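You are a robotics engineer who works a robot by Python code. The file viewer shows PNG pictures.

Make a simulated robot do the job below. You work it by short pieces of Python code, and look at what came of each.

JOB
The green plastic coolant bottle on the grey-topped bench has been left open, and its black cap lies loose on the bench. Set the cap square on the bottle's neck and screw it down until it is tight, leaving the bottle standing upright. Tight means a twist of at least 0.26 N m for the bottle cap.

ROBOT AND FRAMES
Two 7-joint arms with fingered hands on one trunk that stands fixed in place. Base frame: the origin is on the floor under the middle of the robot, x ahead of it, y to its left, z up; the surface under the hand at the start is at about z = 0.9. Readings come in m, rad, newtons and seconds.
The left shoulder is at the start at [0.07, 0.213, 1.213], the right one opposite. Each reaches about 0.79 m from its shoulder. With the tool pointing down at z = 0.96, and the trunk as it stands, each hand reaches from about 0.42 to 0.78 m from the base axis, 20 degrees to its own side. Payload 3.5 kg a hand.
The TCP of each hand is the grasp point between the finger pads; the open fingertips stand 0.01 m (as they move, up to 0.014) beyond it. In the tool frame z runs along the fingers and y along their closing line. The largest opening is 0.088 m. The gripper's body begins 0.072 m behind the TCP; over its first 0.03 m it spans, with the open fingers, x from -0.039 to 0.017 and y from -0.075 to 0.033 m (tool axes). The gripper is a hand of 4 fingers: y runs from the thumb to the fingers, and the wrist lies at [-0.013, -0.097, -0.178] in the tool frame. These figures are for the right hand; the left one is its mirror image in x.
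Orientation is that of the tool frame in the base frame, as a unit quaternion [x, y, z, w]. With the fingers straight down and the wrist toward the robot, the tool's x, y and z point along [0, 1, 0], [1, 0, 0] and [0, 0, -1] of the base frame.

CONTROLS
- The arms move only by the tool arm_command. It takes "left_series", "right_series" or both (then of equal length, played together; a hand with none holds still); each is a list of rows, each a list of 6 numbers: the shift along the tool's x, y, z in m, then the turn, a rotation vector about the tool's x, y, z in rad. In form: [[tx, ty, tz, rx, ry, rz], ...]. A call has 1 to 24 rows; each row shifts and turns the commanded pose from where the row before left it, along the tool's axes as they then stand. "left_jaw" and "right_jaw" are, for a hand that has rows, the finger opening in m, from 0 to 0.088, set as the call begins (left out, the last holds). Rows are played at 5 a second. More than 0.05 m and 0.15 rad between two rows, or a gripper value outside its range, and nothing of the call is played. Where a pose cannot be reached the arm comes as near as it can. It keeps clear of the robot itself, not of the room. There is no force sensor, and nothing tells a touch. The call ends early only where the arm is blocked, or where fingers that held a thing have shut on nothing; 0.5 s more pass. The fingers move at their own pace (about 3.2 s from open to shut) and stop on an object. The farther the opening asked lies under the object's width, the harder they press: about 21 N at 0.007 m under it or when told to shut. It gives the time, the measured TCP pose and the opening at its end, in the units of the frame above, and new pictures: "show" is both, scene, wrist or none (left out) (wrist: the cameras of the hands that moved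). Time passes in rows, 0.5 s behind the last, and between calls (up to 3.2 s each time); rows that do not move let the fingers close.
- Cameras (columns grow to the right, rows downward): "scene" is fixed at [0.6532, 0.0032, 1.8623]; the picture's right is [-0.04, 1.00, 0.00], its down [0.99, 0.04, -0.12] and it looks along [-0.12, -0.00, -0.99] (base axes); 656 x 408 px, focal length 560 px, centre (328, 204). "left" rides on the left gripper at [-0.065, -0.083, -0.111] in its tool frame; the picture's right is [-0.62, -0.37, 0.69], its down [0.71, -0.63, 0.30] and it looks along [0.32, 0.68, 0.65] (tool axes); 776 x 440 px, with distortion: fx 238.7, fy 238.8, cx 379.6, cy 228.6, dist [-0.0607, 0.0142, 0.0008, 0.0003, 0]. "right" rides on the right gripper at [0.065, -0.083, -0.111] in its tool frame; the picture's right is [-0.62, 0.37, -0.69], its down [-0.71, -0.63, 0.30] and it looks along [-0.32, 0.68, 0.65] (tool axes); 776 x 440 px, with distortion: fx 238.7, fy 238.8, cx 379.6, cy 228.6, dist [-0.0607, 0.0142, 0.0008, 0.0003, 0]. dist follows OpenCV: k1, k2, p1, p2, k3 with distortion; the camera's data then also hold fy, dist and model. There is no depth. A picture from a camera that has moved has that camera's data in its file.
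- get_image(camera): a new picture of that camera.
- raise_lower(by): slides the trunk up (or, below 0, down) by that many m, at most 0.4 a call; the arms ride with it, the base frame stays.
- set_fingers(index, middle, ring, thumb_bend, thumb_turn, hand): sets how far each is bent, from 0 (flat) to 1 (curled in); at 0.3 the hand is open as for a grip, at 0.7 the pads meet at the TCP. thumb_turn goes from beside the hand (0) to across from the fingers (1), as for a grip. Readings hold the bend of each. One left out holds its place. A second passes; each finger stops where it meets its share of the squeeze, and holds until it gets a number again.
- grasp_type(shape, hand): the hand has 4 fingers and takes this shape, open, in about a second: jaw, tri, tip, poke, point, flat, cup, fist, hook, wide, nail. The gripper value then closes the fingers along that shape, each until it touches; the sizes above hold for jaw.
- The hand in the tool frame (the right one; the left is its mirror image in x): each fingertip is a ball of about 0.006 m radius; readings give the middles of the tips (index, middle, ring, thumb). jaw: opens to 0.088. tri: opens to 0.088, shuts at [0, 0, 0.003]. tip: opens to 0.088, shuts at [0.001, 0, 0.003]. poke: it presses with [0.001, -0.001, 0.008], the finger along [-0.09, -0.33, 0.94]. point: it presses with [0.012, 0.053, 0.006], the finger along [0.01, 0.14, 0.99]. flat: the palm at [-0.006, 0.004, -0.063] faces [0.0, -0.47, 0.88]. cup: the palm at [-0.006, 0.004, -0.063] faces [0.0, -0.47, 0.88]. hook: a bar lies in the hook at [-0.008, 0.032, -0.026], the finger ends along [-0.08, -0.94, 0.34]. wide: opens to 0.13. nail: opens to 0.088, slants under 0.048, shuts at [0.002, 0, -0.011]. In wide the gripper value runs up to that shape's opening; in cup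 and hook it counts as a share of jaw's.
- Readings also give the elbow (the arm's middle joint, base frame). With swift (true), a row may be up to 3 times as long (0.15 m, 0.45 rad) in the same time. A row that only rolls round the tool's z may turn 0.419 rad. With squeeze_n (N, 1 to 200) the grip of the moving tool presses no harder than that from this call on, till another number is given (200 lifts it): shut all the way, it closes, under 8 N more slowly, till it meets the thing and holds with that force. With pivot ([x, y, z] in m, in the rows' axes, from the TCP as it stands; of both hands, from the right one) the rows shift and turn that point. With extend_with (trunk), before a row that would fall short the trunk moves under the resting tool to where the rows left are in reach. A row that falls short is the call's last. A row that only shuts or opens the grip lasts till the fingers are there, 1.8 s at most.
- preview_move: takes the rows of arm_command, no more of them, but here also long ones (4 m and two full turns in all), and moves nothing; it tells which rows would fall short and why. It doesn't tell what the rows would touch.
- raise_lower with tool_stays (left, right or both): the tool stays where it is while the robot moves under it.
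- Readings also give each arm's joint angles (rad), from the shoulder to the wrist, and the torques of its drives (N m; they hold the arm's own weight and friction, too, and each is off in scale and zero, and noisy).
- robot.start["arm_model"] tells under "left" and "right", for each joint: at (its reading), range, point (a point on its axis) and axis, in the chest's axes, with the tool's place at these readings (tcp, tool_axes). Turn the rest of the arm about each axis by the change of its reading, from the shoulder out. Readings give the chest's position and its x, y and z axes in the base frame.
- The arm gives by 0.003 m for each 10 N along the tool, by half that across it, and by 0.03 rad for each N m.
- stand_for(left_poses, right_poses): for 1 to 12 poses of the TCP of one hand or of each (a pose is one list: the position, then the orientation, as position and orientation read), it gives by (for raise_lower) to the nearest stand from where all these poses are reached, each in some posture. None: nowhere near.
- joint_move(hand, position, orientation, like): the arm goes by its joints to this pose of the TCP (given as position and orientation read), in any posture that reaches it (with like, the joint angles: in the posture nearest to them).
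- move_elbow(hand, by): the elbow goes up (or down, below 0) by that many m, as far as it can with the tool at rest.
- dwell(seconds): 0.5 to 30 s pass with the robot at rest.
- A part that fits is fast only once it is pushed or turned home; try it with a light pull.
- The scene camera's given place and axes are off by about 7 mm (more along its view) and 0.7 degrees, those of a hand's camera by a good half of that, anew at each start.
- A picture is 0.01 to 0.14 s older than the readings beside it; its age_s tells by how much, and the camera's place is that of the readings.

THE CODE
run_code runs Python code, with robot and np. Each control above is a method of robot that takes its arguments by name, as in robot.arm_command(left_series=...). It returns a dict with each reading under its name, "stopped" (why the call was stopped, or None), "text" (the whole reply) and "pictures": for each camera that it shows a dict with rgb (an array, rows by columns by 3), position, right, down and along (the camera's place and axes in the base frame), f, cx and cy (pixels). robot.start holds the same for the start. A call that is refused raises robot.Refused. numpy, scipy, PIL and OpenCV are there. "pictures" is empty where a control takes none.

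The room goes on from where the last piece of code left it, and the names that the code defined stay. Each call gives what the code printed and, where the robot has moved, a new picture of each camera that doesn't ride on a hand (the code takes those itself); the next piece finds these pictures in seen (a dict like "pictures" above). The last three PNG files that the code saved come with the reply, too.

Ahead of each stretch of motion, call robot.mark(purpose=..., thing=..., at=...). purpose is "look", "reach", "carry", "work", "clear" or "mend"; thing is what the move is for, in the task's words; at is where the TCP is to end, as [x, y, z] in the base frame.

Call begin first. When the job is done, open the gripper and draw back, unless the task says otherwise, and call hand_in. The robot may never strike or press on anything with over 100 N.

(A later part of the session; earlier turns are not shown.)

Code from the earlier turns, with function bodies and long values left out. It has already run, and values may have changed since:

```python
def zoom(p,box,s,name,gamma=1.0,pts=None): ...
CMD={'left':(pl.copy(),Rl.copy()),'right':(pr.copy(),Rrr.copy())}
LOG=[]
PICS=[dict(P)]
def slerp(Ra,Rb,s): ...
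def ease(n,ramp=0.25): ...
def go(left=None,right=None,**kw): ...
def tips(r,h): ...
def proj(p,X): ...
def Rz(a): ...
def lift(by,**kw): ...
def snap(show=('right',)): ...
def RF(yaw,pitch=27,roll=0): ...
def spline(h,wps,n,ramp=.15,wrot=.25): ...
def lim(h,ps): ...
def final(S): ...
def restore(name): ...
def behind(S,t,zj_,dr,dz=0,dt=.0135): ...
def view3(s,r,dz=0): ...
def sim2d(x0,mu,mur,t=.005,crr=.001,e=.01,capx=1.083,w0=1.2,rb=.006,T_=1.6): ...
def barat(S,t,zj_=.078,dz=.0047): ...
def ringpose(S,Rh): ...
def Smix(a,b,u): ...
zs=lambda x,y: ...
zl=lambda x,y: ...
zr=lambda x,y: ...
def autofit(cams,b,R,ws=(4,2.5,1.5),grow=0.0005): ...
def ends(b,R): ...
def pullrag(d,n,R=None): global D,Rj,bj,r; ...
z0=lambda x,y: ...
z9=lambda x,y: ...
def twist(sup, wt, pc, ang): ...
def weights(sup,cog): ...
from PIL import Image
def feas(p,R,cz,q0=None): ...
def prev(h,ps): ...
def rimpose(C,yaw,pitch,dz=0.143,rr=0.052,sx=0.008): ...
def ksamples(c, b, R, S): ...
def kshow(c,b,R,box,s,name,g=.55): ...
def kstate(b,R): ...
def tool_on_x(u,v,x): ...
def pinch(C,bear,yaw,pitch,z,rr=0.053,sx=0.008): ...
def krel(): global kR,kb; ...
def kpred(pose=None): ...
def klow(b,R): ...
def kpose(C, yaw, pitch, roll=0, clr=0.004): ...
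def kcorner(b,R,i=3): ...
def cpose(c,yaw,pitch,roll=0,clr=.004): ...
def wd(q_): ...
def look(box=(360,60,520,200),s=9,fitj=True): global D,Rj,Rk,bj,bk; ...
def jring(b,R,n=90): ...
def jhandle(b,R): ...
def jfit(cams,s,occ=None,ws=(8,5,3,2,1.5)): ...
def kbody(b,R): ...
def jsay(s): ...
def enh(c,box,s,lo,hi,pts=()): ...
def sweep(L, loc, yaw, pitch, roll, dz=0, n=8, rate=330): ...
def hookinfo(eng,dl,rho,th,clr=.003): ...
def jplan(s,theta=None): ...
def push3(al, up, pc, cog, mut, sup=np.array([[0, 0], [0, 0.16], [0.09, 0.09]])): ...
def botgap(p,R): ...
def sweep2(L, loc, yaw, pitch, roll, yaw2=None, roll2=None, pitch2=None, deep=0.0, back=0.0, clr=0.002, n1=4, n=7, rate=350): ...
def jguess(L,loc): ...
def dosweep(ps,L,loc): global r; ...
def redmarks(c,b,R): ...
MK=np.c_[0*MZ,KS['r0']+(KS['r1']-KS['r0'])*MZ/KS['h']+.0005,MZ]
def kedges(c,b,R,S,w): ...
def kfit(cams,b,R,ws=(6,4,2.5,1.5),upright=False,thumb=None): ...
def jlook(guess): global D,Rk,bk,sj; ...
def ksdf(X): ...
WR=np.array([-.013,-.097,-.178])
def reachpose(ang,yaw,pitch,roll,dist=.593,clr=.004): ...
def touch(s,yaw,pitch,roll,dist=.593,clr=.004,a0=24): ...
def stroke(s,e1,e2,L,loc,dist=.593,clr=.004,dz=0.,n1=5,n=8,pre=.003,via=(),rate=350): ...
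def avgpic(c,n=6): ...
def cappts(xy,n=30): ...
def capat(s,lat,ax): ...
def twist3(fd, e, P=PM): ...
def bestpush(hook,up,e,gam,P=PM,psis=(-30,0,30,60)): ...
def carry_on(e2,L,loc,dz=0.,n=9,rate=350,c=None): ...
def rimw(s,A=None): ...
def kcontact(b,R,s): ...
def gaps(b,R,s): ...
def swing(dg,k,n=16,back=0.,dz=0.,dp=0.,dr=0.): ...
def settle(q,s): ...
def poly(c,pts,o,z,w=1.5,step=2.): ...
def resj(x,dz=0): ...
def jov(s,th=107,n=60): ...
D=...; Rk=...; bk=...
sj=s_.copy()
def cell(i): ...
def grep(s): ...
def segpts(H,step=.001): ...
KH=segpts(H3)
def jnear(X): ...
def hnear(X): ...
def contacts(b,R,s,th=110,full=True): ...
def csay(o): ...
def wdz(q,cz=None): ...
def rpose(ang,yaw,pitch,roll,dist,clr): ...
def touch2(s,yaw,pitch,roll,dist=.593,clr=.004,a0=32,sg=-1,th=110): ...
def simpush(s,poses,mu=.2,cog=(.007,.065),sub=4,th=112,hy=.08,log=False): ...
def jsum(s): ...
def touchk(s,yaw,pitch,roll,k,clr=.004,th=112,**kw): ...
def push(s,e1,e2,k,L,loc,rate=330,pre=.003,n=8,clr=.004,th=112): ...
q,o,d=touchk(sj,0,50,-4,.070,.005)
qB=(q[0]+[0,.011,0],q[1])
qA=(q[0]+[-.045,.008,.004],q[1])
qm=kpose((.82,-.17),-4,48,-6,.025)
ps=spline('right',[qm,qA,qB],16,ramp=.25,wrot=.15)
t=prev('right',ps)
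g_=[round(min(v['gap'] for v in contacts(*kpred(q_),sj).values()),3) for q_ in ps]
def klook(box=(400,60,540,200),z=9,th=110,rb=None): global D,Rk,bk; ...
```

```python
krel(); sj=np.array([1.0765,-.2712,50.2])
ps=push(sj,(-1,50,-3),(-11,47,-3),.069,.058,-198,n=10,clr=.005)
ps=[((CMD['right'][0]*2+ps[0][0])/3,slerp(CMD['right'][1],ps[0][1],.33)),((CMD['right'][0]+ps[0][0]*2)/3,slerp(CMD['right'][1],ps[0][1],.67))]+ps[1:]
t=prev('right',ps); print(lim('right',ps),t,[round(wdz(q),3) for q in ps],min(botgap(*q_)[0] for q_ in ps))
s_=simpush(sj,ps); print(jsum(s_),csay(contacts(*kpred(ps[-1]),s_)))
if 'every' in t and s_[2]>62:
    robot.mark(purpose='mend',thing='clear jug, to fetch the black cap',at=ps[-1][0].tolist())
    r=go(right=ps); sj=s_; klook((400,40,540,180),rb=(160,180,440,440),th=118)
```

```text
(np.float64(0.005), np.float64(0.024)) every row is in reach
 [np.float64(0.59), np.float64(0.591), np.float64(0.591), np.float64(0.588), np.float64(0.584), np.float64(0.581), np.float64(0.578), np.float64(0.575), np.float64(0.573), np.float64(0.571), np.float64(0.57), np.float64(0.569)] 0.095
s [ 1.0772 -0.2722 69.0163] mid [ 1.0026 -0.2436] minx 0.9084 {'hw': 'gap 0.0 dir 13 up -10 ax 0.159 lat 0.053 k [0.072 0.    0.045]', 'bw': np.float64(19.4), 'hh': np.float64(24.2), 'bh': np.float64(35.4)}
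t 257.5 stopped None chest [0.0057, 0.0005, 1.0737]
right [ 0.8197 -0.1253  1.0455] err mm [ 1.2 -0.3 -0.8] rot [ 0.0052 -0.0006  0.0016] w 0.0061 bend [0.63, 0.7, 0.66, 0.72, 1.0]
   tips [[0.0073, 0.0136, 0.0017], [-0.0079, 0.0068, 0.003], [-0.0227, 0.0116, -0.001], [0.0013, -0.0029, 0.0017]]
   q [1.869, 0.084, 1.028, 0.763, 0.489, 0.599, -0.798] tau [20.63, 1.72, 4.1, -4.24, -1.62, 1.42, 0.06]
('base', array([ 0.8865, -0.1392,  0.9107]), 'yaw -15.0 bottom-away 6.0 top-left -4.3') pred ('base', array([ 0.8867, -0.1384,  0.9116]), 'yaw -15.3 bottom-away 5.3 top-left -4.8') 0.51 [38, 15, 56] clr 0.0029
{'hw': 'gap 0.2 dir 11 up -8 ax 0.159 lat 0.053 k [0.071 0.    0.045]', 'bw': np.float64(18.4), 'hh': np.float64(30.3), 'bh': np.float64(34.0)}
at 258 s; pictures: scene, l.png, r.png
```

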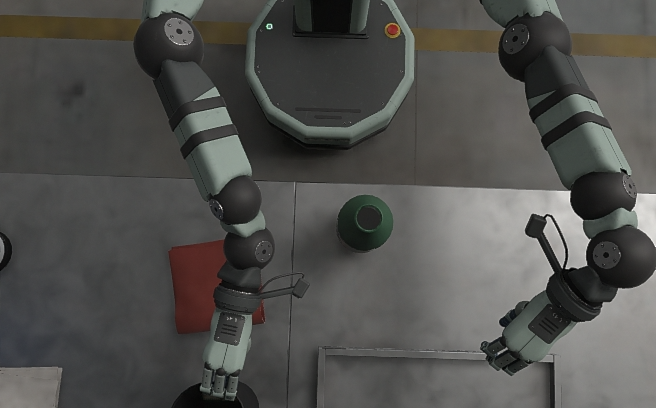

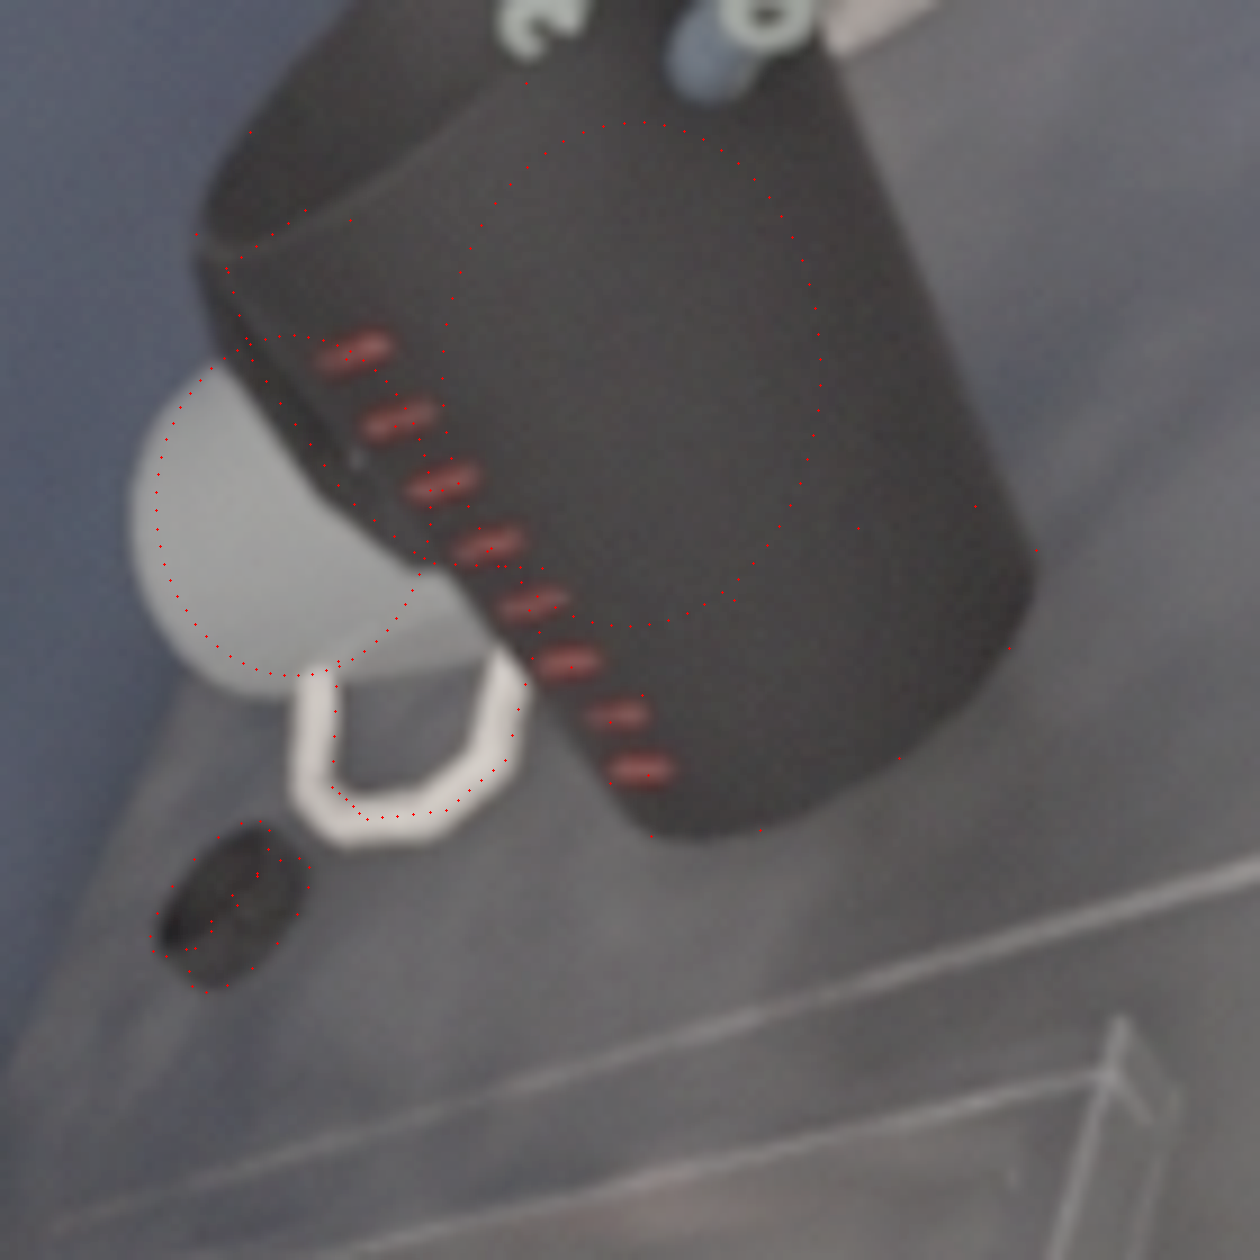

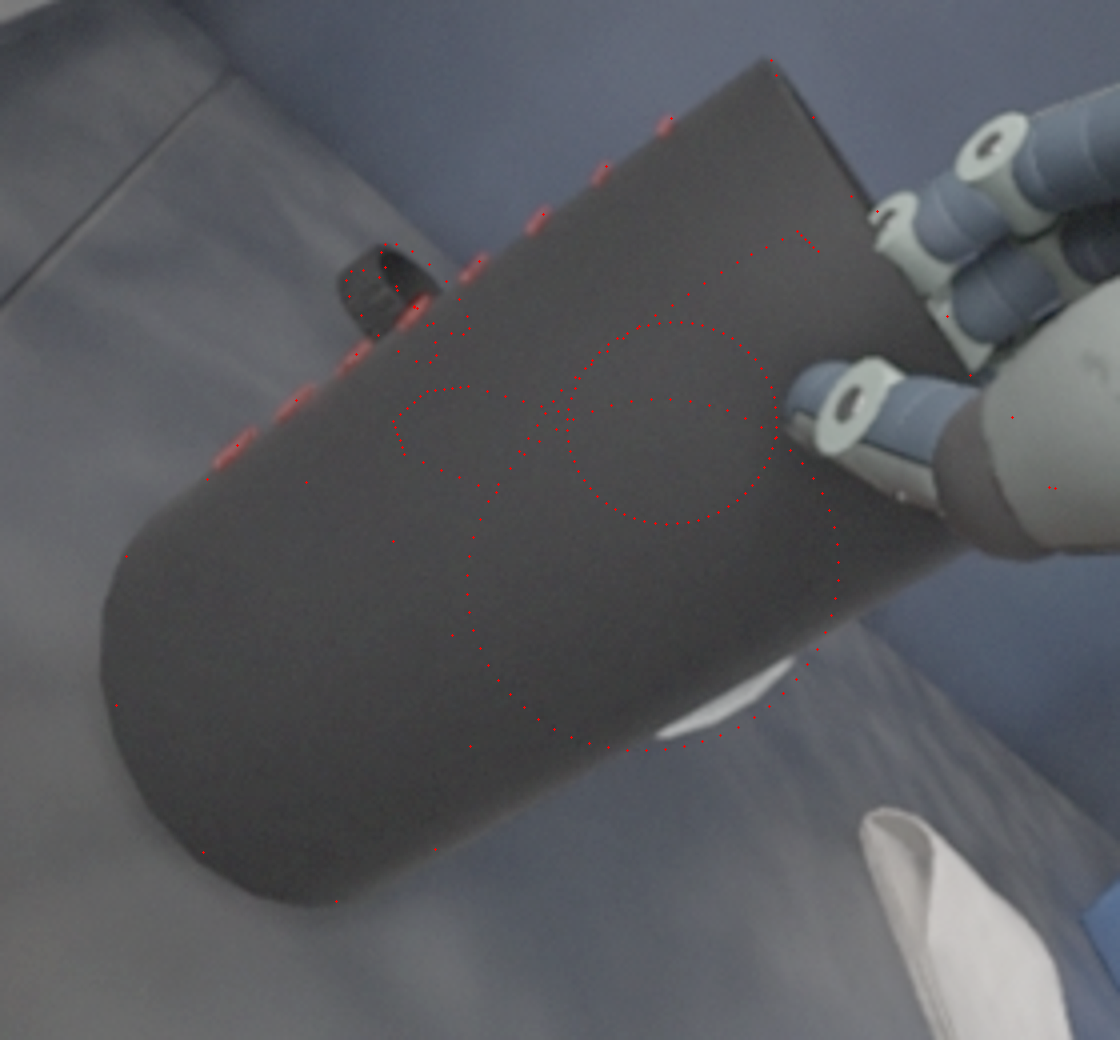

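```python
robot.mark(purpose='mend',thing='clear jug, to fetch the black cap',at=(CMD['right'][0]+[0,0,.125]).tolist())
r=lift(.125)
sj=np.array([1.082,-.264,71.5])
D=snap(())
bk,Rk,e_,n_=kfit([D['right'],D['scene'],D['left']],*kpred(),ws=(12,8,6,4,3,2.5),thumb=tips(LOG[-1],'right')[3]); print(kstate(bk,Rk),'pred',kstate(*kpred()),e_,n_,'clr',round(klow(bk,Rk),4))
s_,e_,n_=jfit([D['left'],D['right']],sj,occ=kbody(bk,Rk),ws=(6,4,3,2,1.5)); print(jsay(s_),e_,n_)
P_=np.vstack([jov(s_,118),kbody(bk,Rk)[::3],bk+KH[::6]@Rk.T,bk+MK@Rk.T])
zoom(D['left'],(400,30,570,210),7,'l.png',.55,proj(D['left'],P_))
zoom(D['right'],(120,180,440,440),4,'r.png',.55,proj(D['right'],P_))
```

```text
t 259.6 stopped None chest [0.0071, 0.0008, 1.1967]
right [ 0.82   -0.1268  1.1695] err mm [0. 0. 0.] rot [0.004  0.0008 0.0009] w 0.0061 bend [0.63, 0.7, 0.66, 0.72, 1.0]
   tips [[0.0071, 0.0141, 0.0029], [-0.0079, 0.0068, 0.003], [-0.0227, 0.0116, -0.001], [0.0013, -0.0029, 0.0017]]
   q [1.866, 0.089, 1.045, 0.766, 0.489, 0.607, -0.815] tau [20.84, 1.78, 4.6, -4.05, -1.52, 1.39, 0.06]
('base', array([ 0.8856, -0.1408,  1.0355]), 'yaw -16.3 bottom-away 5.3 top-left -4.1') pred ('base', array([ 0.8868, -0.1401,  1.0355]), 'yaw -15.3 bottom-away 5.3 top-left -4.7') 0.42 [45, 5, 54] clr 0.1283
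('base', array([ 1.083 , -0.2681]), 'gam 70.6', 'mouth', array([ 0.9322, -0.215 ]), 'near rim', array([ 0.9142, -0.2662])) 0.2 [92, 65]
at 260 s; pictures: scene, l.png, r.png
```

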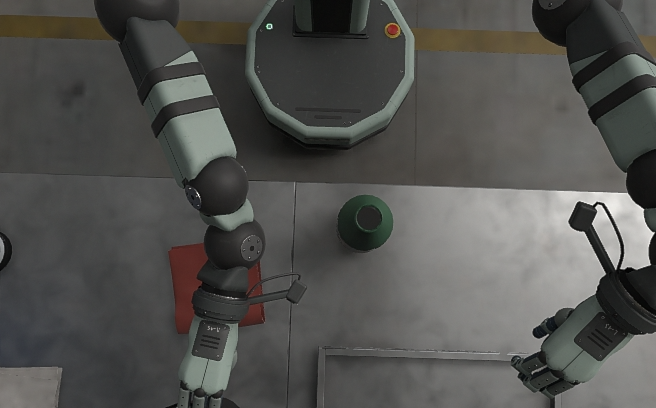

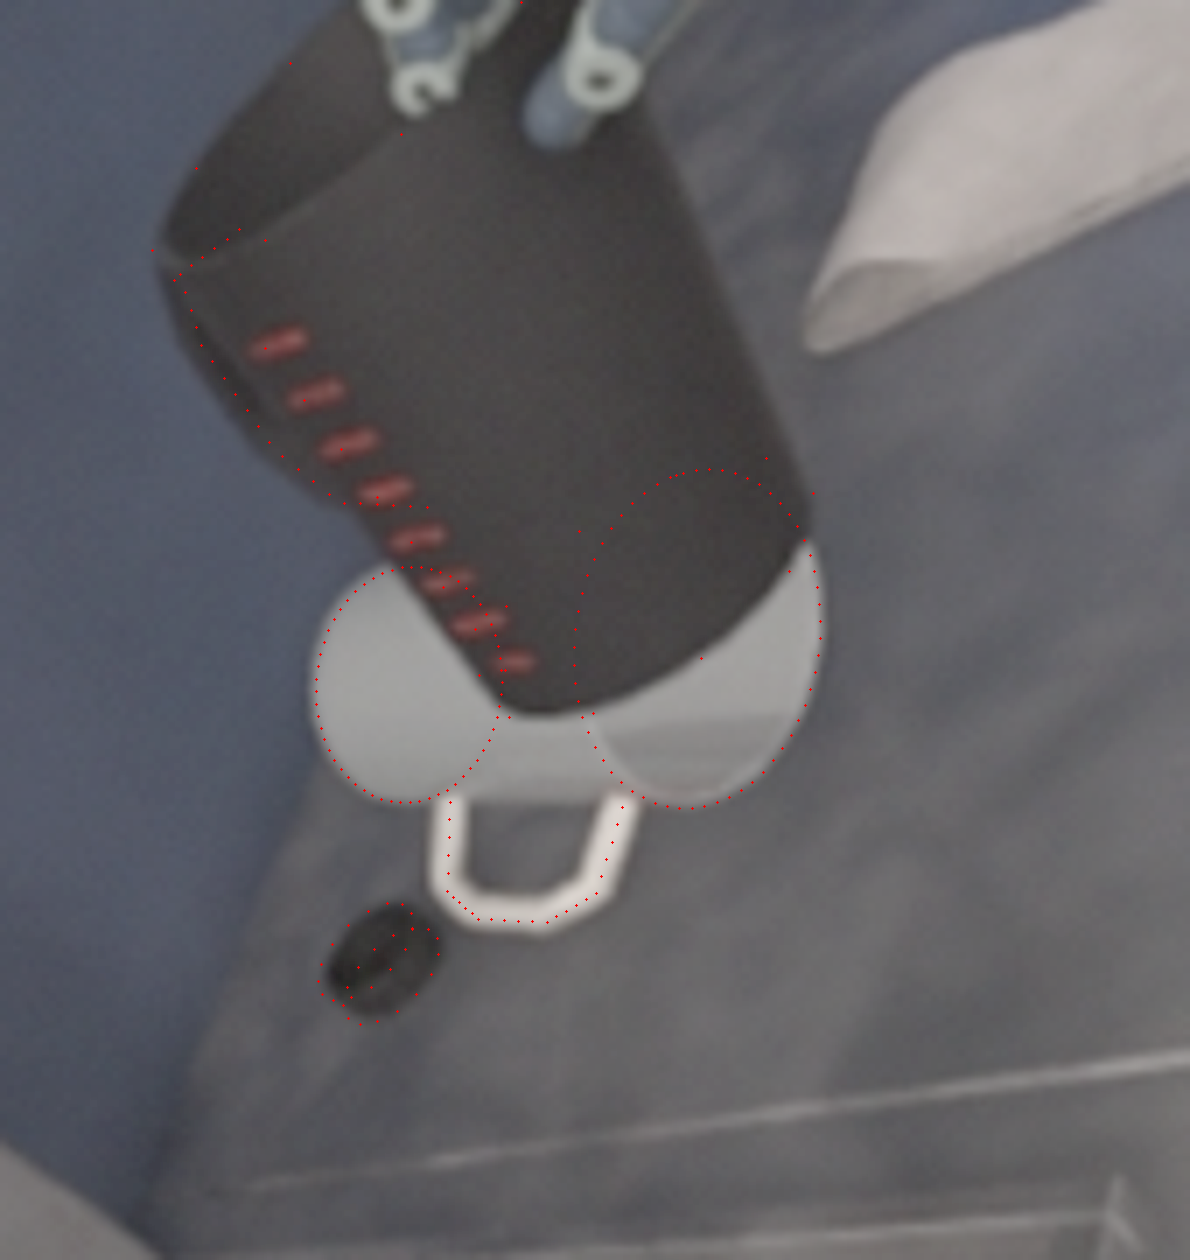

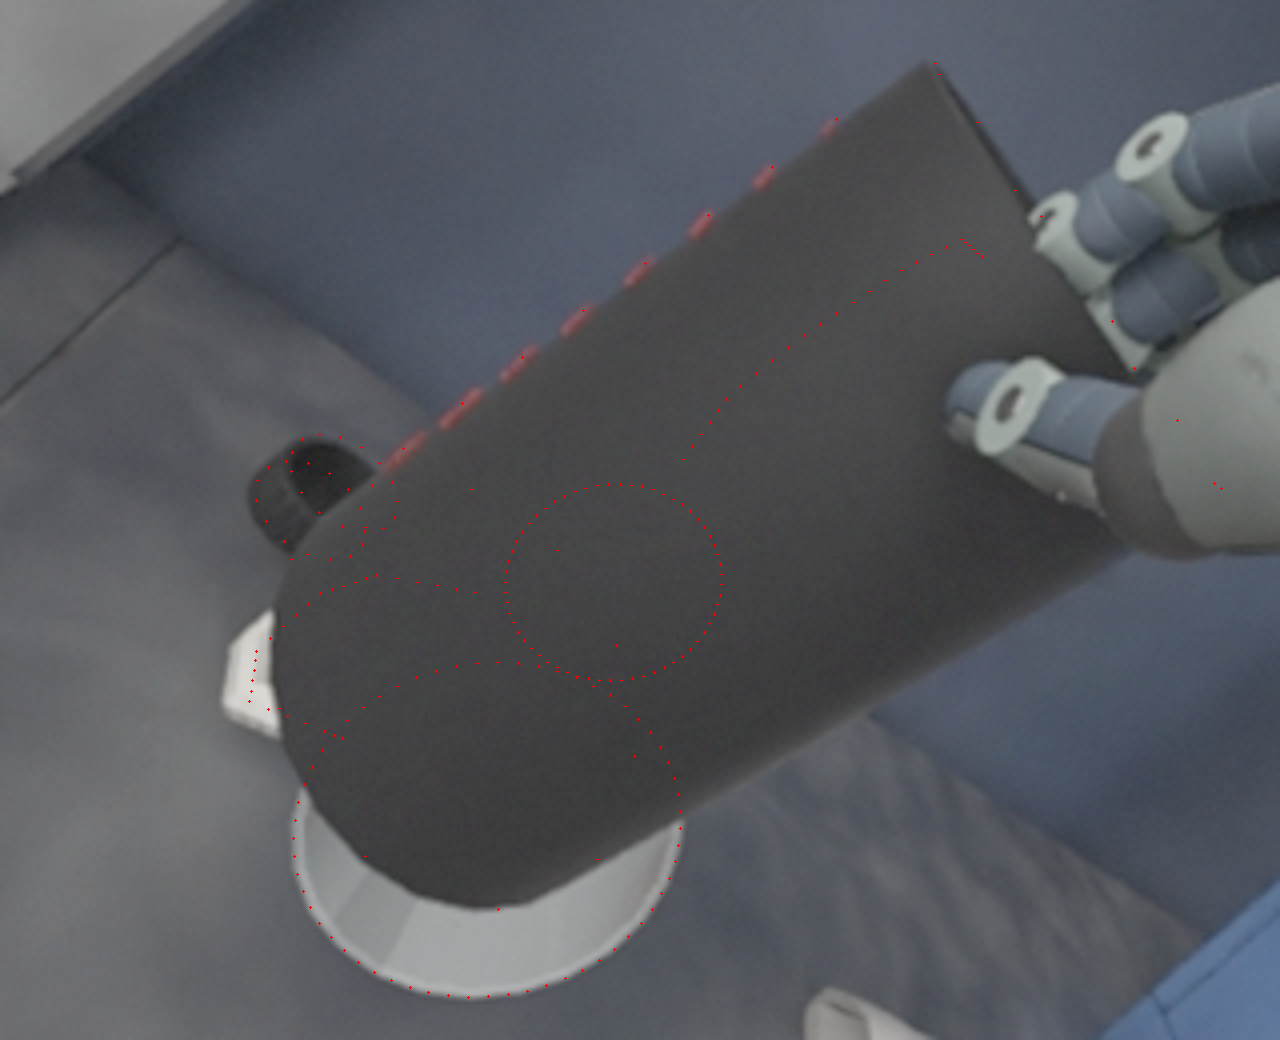

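```python
sj=s_.copy(); krel()
b_,R_=jplan(sj); f_=Rz(sj[2])[:,0]; TOP=b_+R_[:,2]*.159+np.cross(f_,R_[:,2])*.0543; print(TOP)
def kset(b,yaw,away,left):
    z=Rz(yaw)@np.array([-np.sin(np.radians(away)),np.sin(np.radians(left)),0]); z[2]=np.sqrt(1-z@z); x=Rz(yaw)[:,0].copy(); x[2]=-(x@z)/z[2]; x/=np.linalg.norm(x)
    Rb=np.array([x,np.cross(z,x),z]).T; R=Rb@kR.T; return np.array(b)-R@kb,R
def over(b,R,top): x=R.T@(top-b); return x.round(4)
q=kset((.9175,TOP[1]+.040,1.0105),1,4,0); print(over(*kpred(q),TOP),wd(q),wdz(q),q[0]+q[1]@WR)
qm=kset((.912,-.170,1.026),-3,4,-1)
ps=spline('right',[qm,q],9,ramp=.3,wrot=.1); t=prev('right',ps); print(lim('right',ps),t,[round(kcontact(*kpred(q_),sj)['gap'],4) for q_ in ps])
```

```text
[ 0.9349 -0.2159  1.0083]
[ 0.0165 -0.0403 -0.0033] 0.591 0.5913828049652402 [ 0.6608 -0.1991  1.2038]
(np.float64(0.011), np.float64(0.052)) every row is in reach
 [np.float64(0.0437), np.float64(0.0394), np.float64(0.0329), np.float64(0.0272), np.float64(0.0224), np.float64(0.0184), np.float64(0.0112), np.float64(0.0053), np.float64(0.0033)]
at 260 s; pictures: scene
```

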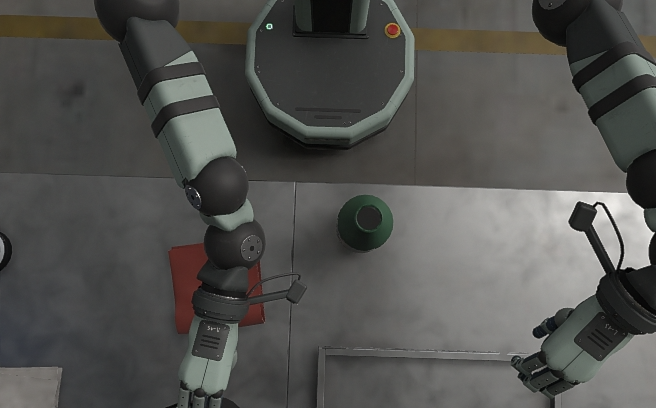

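```python
robot.mark(purpose='mend',thing='clear jug, to fetch the black cap',at=ps[-1][0].tolist())
r=go(right=ps)
def klook2(th=118,box=(400,20,570,200),rb=(140,180,440,440),fit=False):
    global D,bk,Rk,sj
    D=snap(())
    bk,Rk,e_,n_=kfit([D['right'],D['scene'],D['left']],*kpred(),ws=(12,8,6,4,3,2.5),thumb=tips(LOG[-1],'right')[3]); print(kstate(bk,Rk),'pred',kstate(*kpred()),e_,n_,'top under bottom',over(bk,Rk,TOP))
    if fit: sj,e_,n_=jfit([D['left'],D['right']],sj,occ=kbody(bk,Rk),ws=(8,6,4,3,2,1.5)); print(jsay(sj),e_,n_)
    P_=np.vstack([jov(sj,th),kbody(bk,Rk)[::3],bk+KH[::6]@Rk.T,bk+MK@Rk.T])
    zoom(D['left'],box,7,'l.png',.55,proj(D['left'],P_)); zoom(D['right'],rb,4,'r.png',.55,proj(D['right'],P_))
klook2()
```

```text
t 261.9 stopped None chest [0.0068, 0.0005, 1.1968]
right [ 0.8558 -0.171   1.1469] err mm [2.1 1.  0.8] rot [-0.0009 -0.0003 -0.0066] w 0.0063 bend [0.64, 0.7, 0.66, 0.72, 1.0]
   tips [[0.0064, 0.0139, 0.0017], [-0.0079, 0.0068, 0.003], [-0.021, 0.012, -0.0014], [0.0013, -0.0029, 0.0017]]
   q [1.749, 0.155, 0.892, 0.483, 0.091, 0.101, -1.007] tau [21.74, 0.56, 3.7, -5.18, -1.9, 1.26, 0.04]
('base', array([ 0.9189, -0.1738,  1.0108]), 'yaw 0.7 bottom-away 3.6 top-left -1.3') pred ('base', array([ 0.9197, -0.1755,  1.0114]), 'yaw 0.6 bottom-away 4.0 top-left 0.1') 0.48 [44, 0, 83] top under bottom [ 0.0154 -0.0424 -0.0025]
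at 262 s; pictures: scene, l.png, r.png
```

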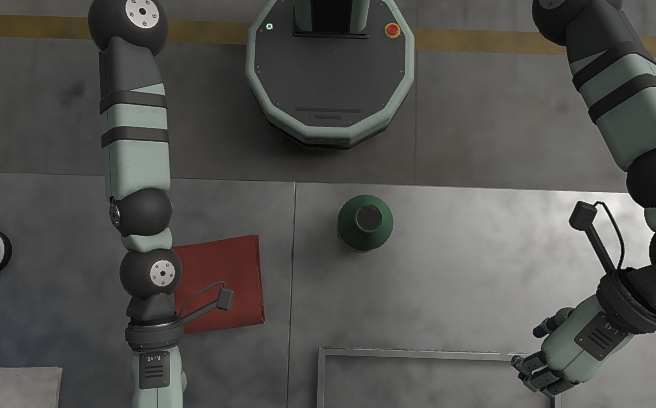

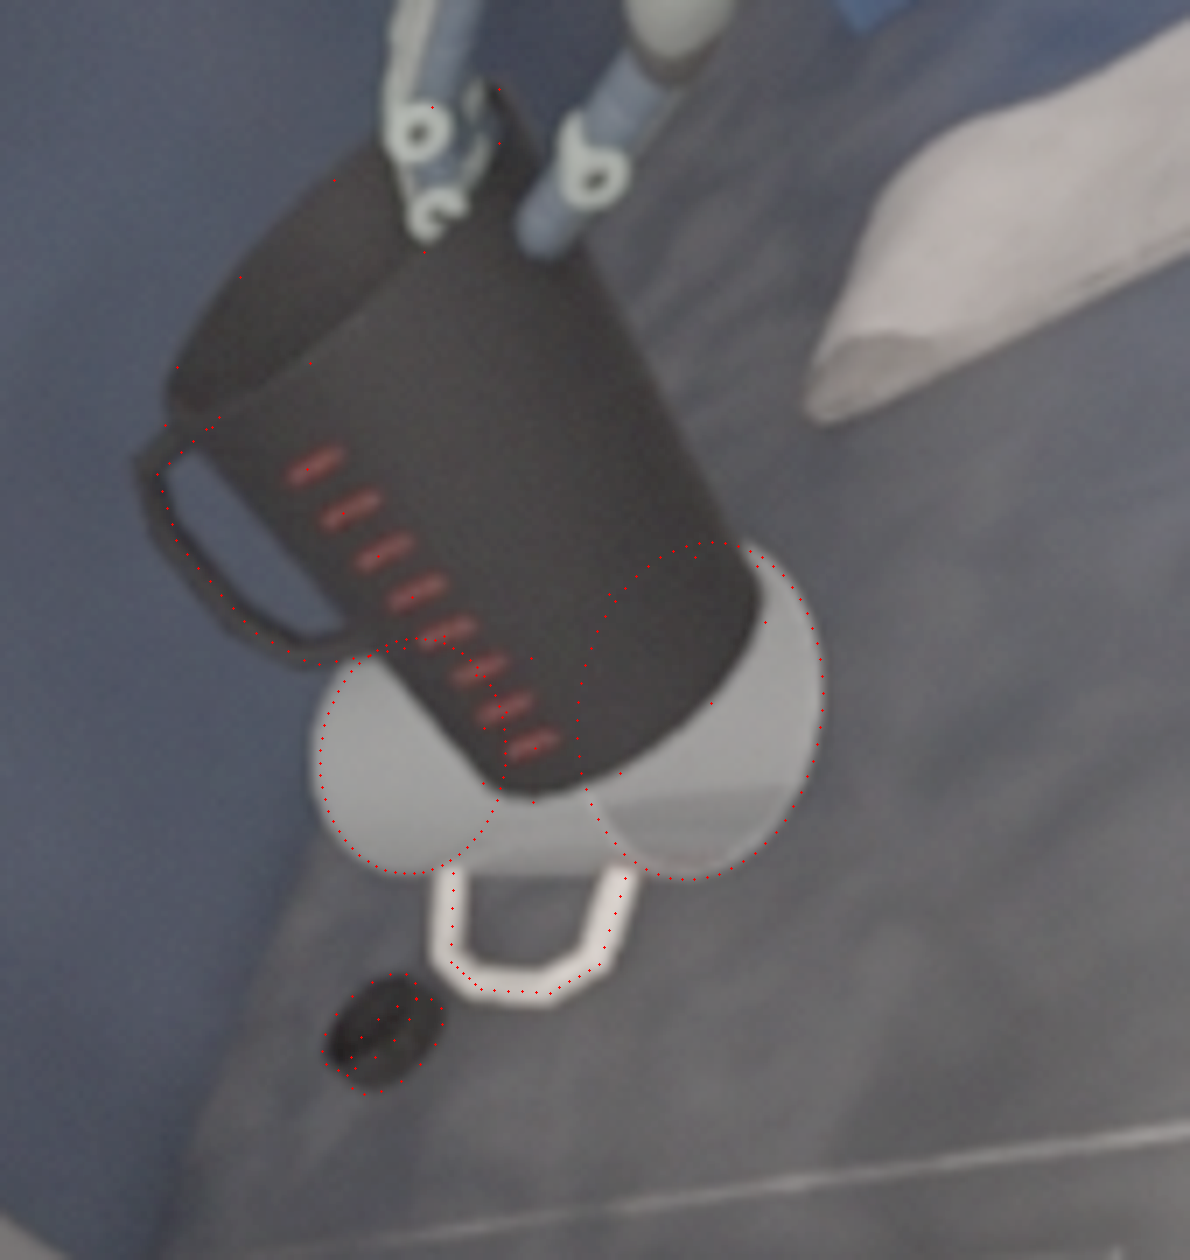

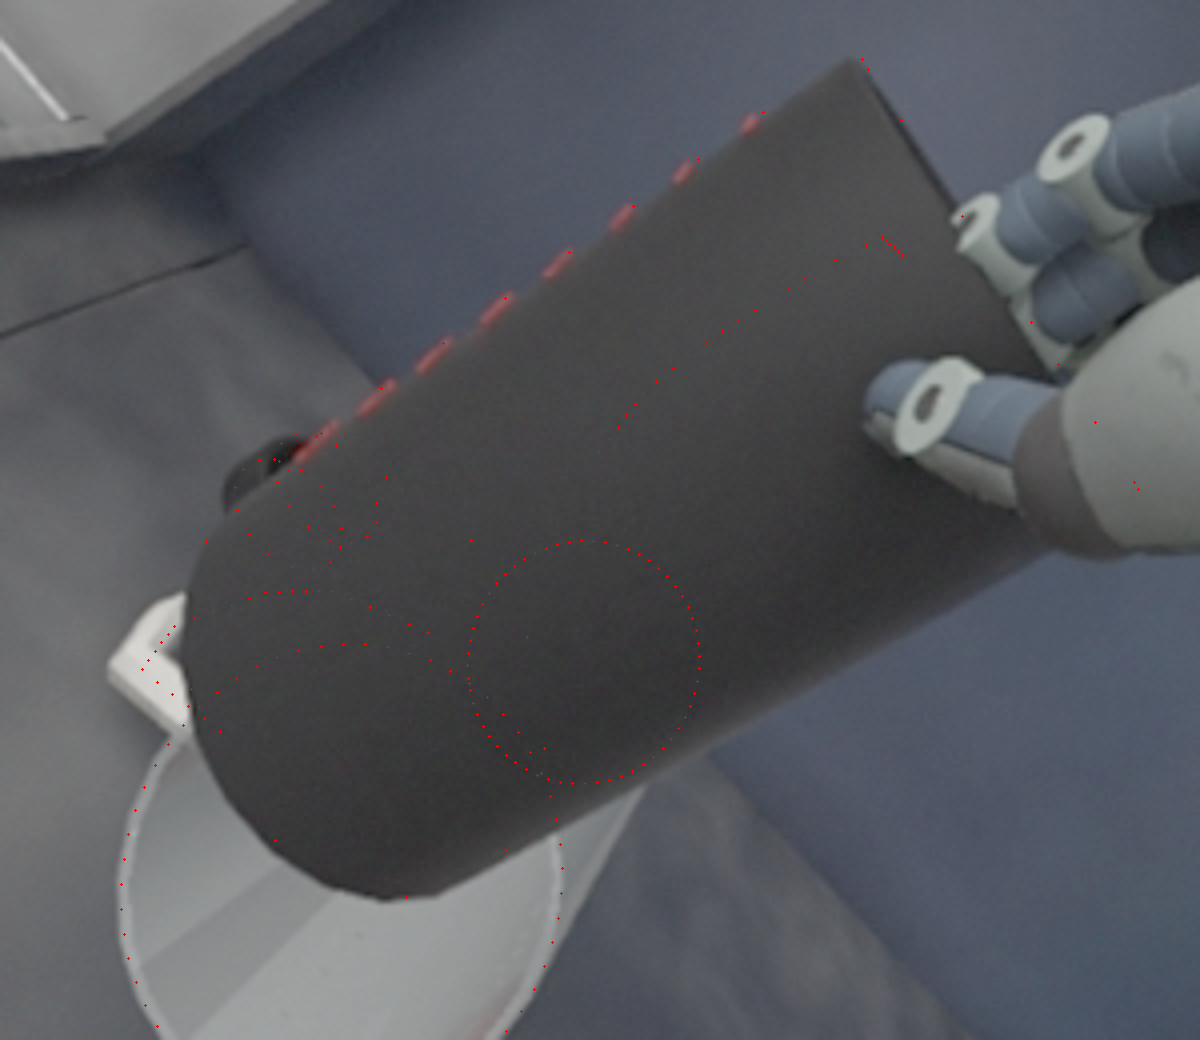

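```python
p0,Ra=CMD['right']; kfree=len(PICS)-1
ps=[(p0+u*np.array([-.001,-.002,-.0065]),Ra) for u in (.3,.7,1)]
robot.mark(purpose='mend',thing='clear jug, to fetch the black cap',at=ps[-1][0].tolist())
r=go(right=ps); klook2()
def diffpic(c,k0,k1,box,z,name):
    a=zoom(PICS[k0][c],box,z,None,.55).mean(2); b=zoom(PICS[k1][c],box,z,None,.55).mean(2); Image.fromarray(np.clip(np.dstack([a,b,b])*1.5,0,255).astype(np.uint8)).save(name)
diffpic('right',kfree,len(PICS)-1,(140,180,440,440),4,'r.png'); diffpic('left',kfree,len(PICS)-1,(400,20,570,200),7,'l.png')
```

```text
t 262.7 stopped None chest [0.0071, -0.0002, 1.197]
right [ 0.8536 -0.1725  1.1426] err mm [0.9 1.5 3. ] rot [-0.0008 -0.004  -0.0063] w 0.0064 bend [0.64, 0.7, 0.66, 0.72, 1.0]
   tips [[0.0064, 0.0139, 0.0017], [-0.0079, 0.0068, 0.003], [-0.0209, 0.0106, -0.0005], [0.0013, -0.0029, 0.0017]]
   q [1.74, 0.157, 0.888, 0.483, 0.08, 0.108, -1.007] tau [19.29, 0.59, 3.24, -4.88, -1.49, 0.89, 0.04]
('base', array([ 0.9236, -0.1805,  1.0083]), 'yaw 0.4 bottom-away 6.1 top-left 1.0') pred ('base', array([ 0.918 , -0.177 ,  1.0073]), 'yaw 0.6 bottom-away 4.2 top-left 0.0') 0.45 [34, 0, 83] top under bottom [ 0.011  -0.0355 -0.0018]
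at 263 s; pictures: scene, r.png, l.png
```

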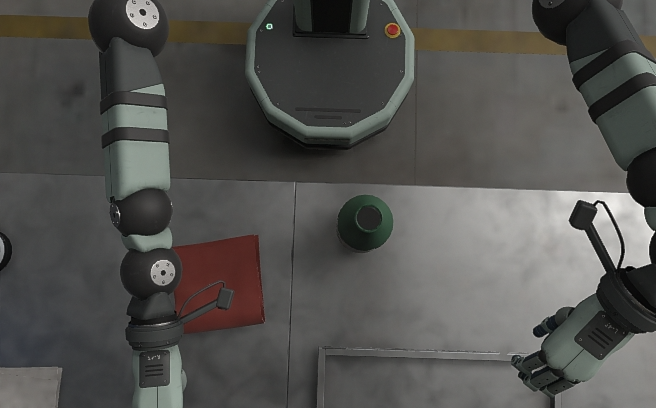

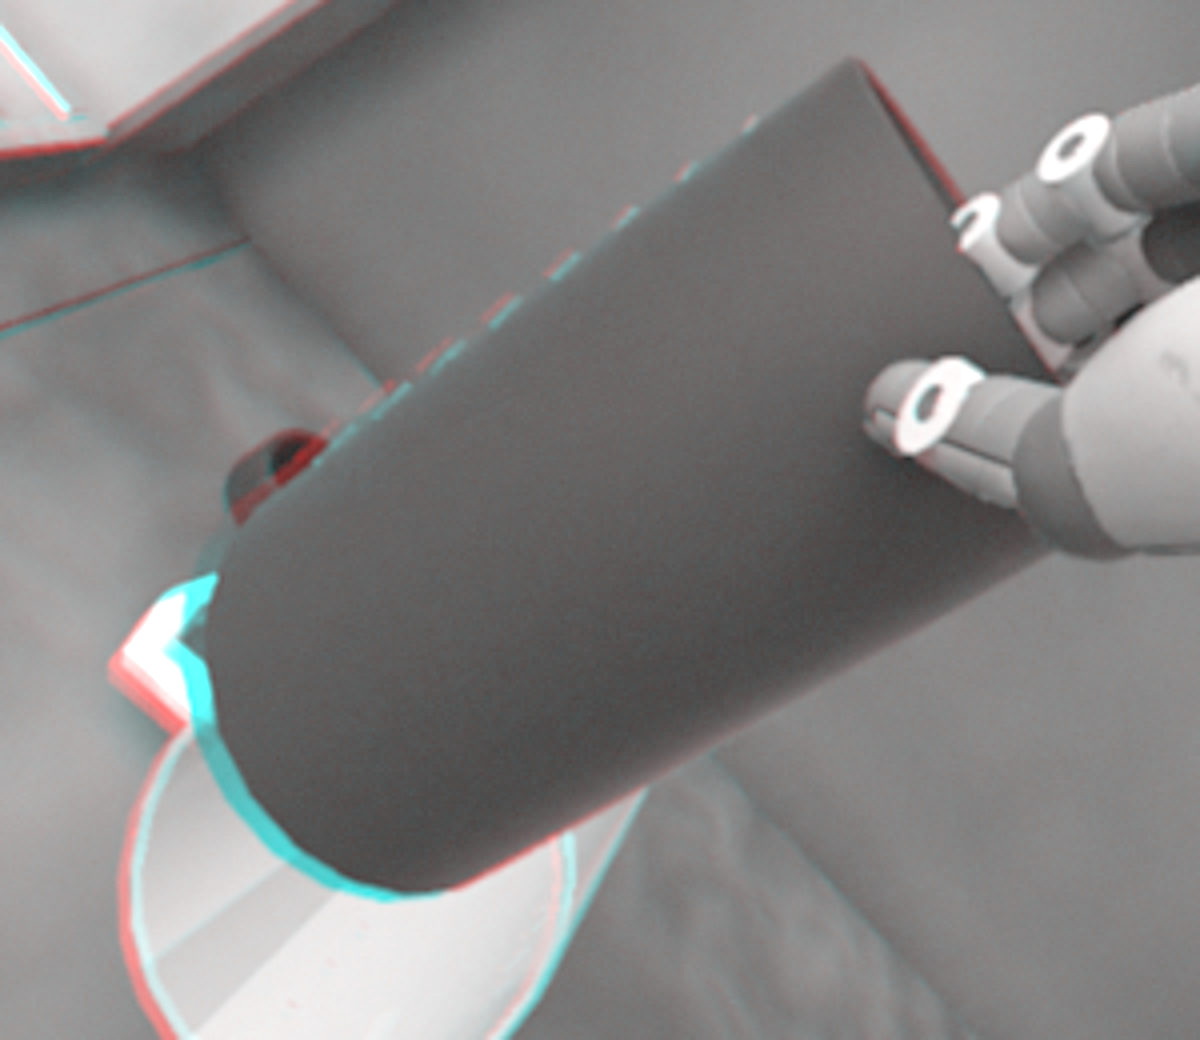

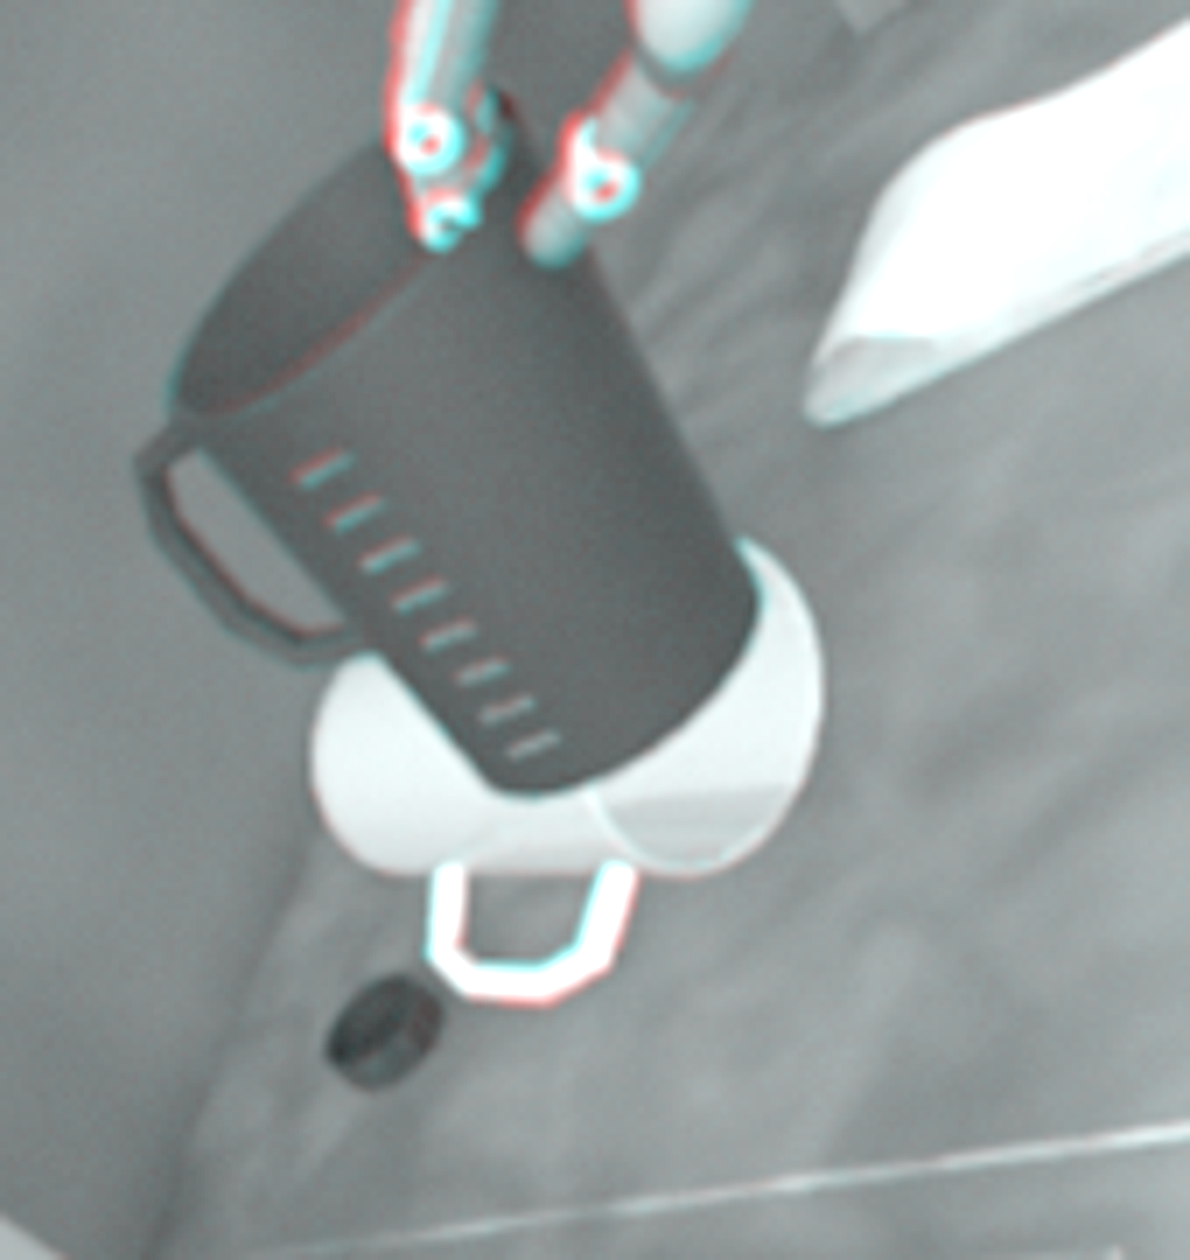

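```python
p0,Ra=CMD['right']; SJ0=sj.copy(); TOP0=TOP.copy(); dv=-Rz(72)[:,0]
ps=[(p0+u*.06*dv,Ra) for u in ease(7,.3)]
t=prev('right',ps); print(t)
def rolled(s,d):
    ap=np.r_[s[:2],0]-Rz(s[2])[:,1]*1.118; dg=np.degrees(d/1.278); return np.r_[(ap+Rz(s[2]+dg)[:,1]*1.118)[:2],s[2]+dg]
if 'every' in t:
    robot.mark(purpose='mend',thing='clear jug, to fetch the black cap',at=ps[-1][0].tolist())
    r=go(right=ps); sj=rolled(SJ0,.031); TOP=TOP0+.031*dv; klook2(118-33,box=(400,10,580,200),fit=True); print(jsay(rolled(SJ0,.031)))
```

```text
every row is in reach

t 265.3 stopped None chest [0.0072, -0.0006, 1.1969]
right [ 0.8346 -0.229   1.1398] err mm [0.5 2.  0.2] rot [ 0.0006 -0.     -0.0029] w 0.0029 bend [0.63, 0.7, 0.68, 0.7, 1.0]
   tips [[0.0064, 0.0137, 0.0035], [-0.0098, 0.005, 0.003], [-0.0228, 0.0085, -0.0001], [0.0022, -0.0023, 0.0018]]
   q [1.841, 0.374, 0.838, 0.787, 0.012, 0.183, -1.021] tau [20.96, 0.08, 5.2, -4.93, -1.99, 1.21, 0.01]
('base', array([ 0.9077, -0.2296,  1.0074]), 'yaw -2.1 bottom-away 7.5 top-left -2.7') pred ('base', array([ 0.8984, -0.2331,  1.0042]), 'yaw 0.8 bottom-away 4.0 top-left -0.0') 0.35 [41, 0, 75] top under bottom [ 0.0182 -0.0152 -0.0008]
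('base', array([ 1.0861, -0.2644]), 'gam 71.0', 'mouth', array([ 0.935 , -0.2122]), 'near rim', array([ 0.9172, -0.2635])) 0.4 [116, 71]
('base', array([ 1.0743, -0.2938]), 'gam 72.0', 'mouth', array([ 0.9223, -0.2443]), 'near rim', array([ 0.9055, -0.296 ]))
at 265 s; pictures: scene, l.png, r.png
```

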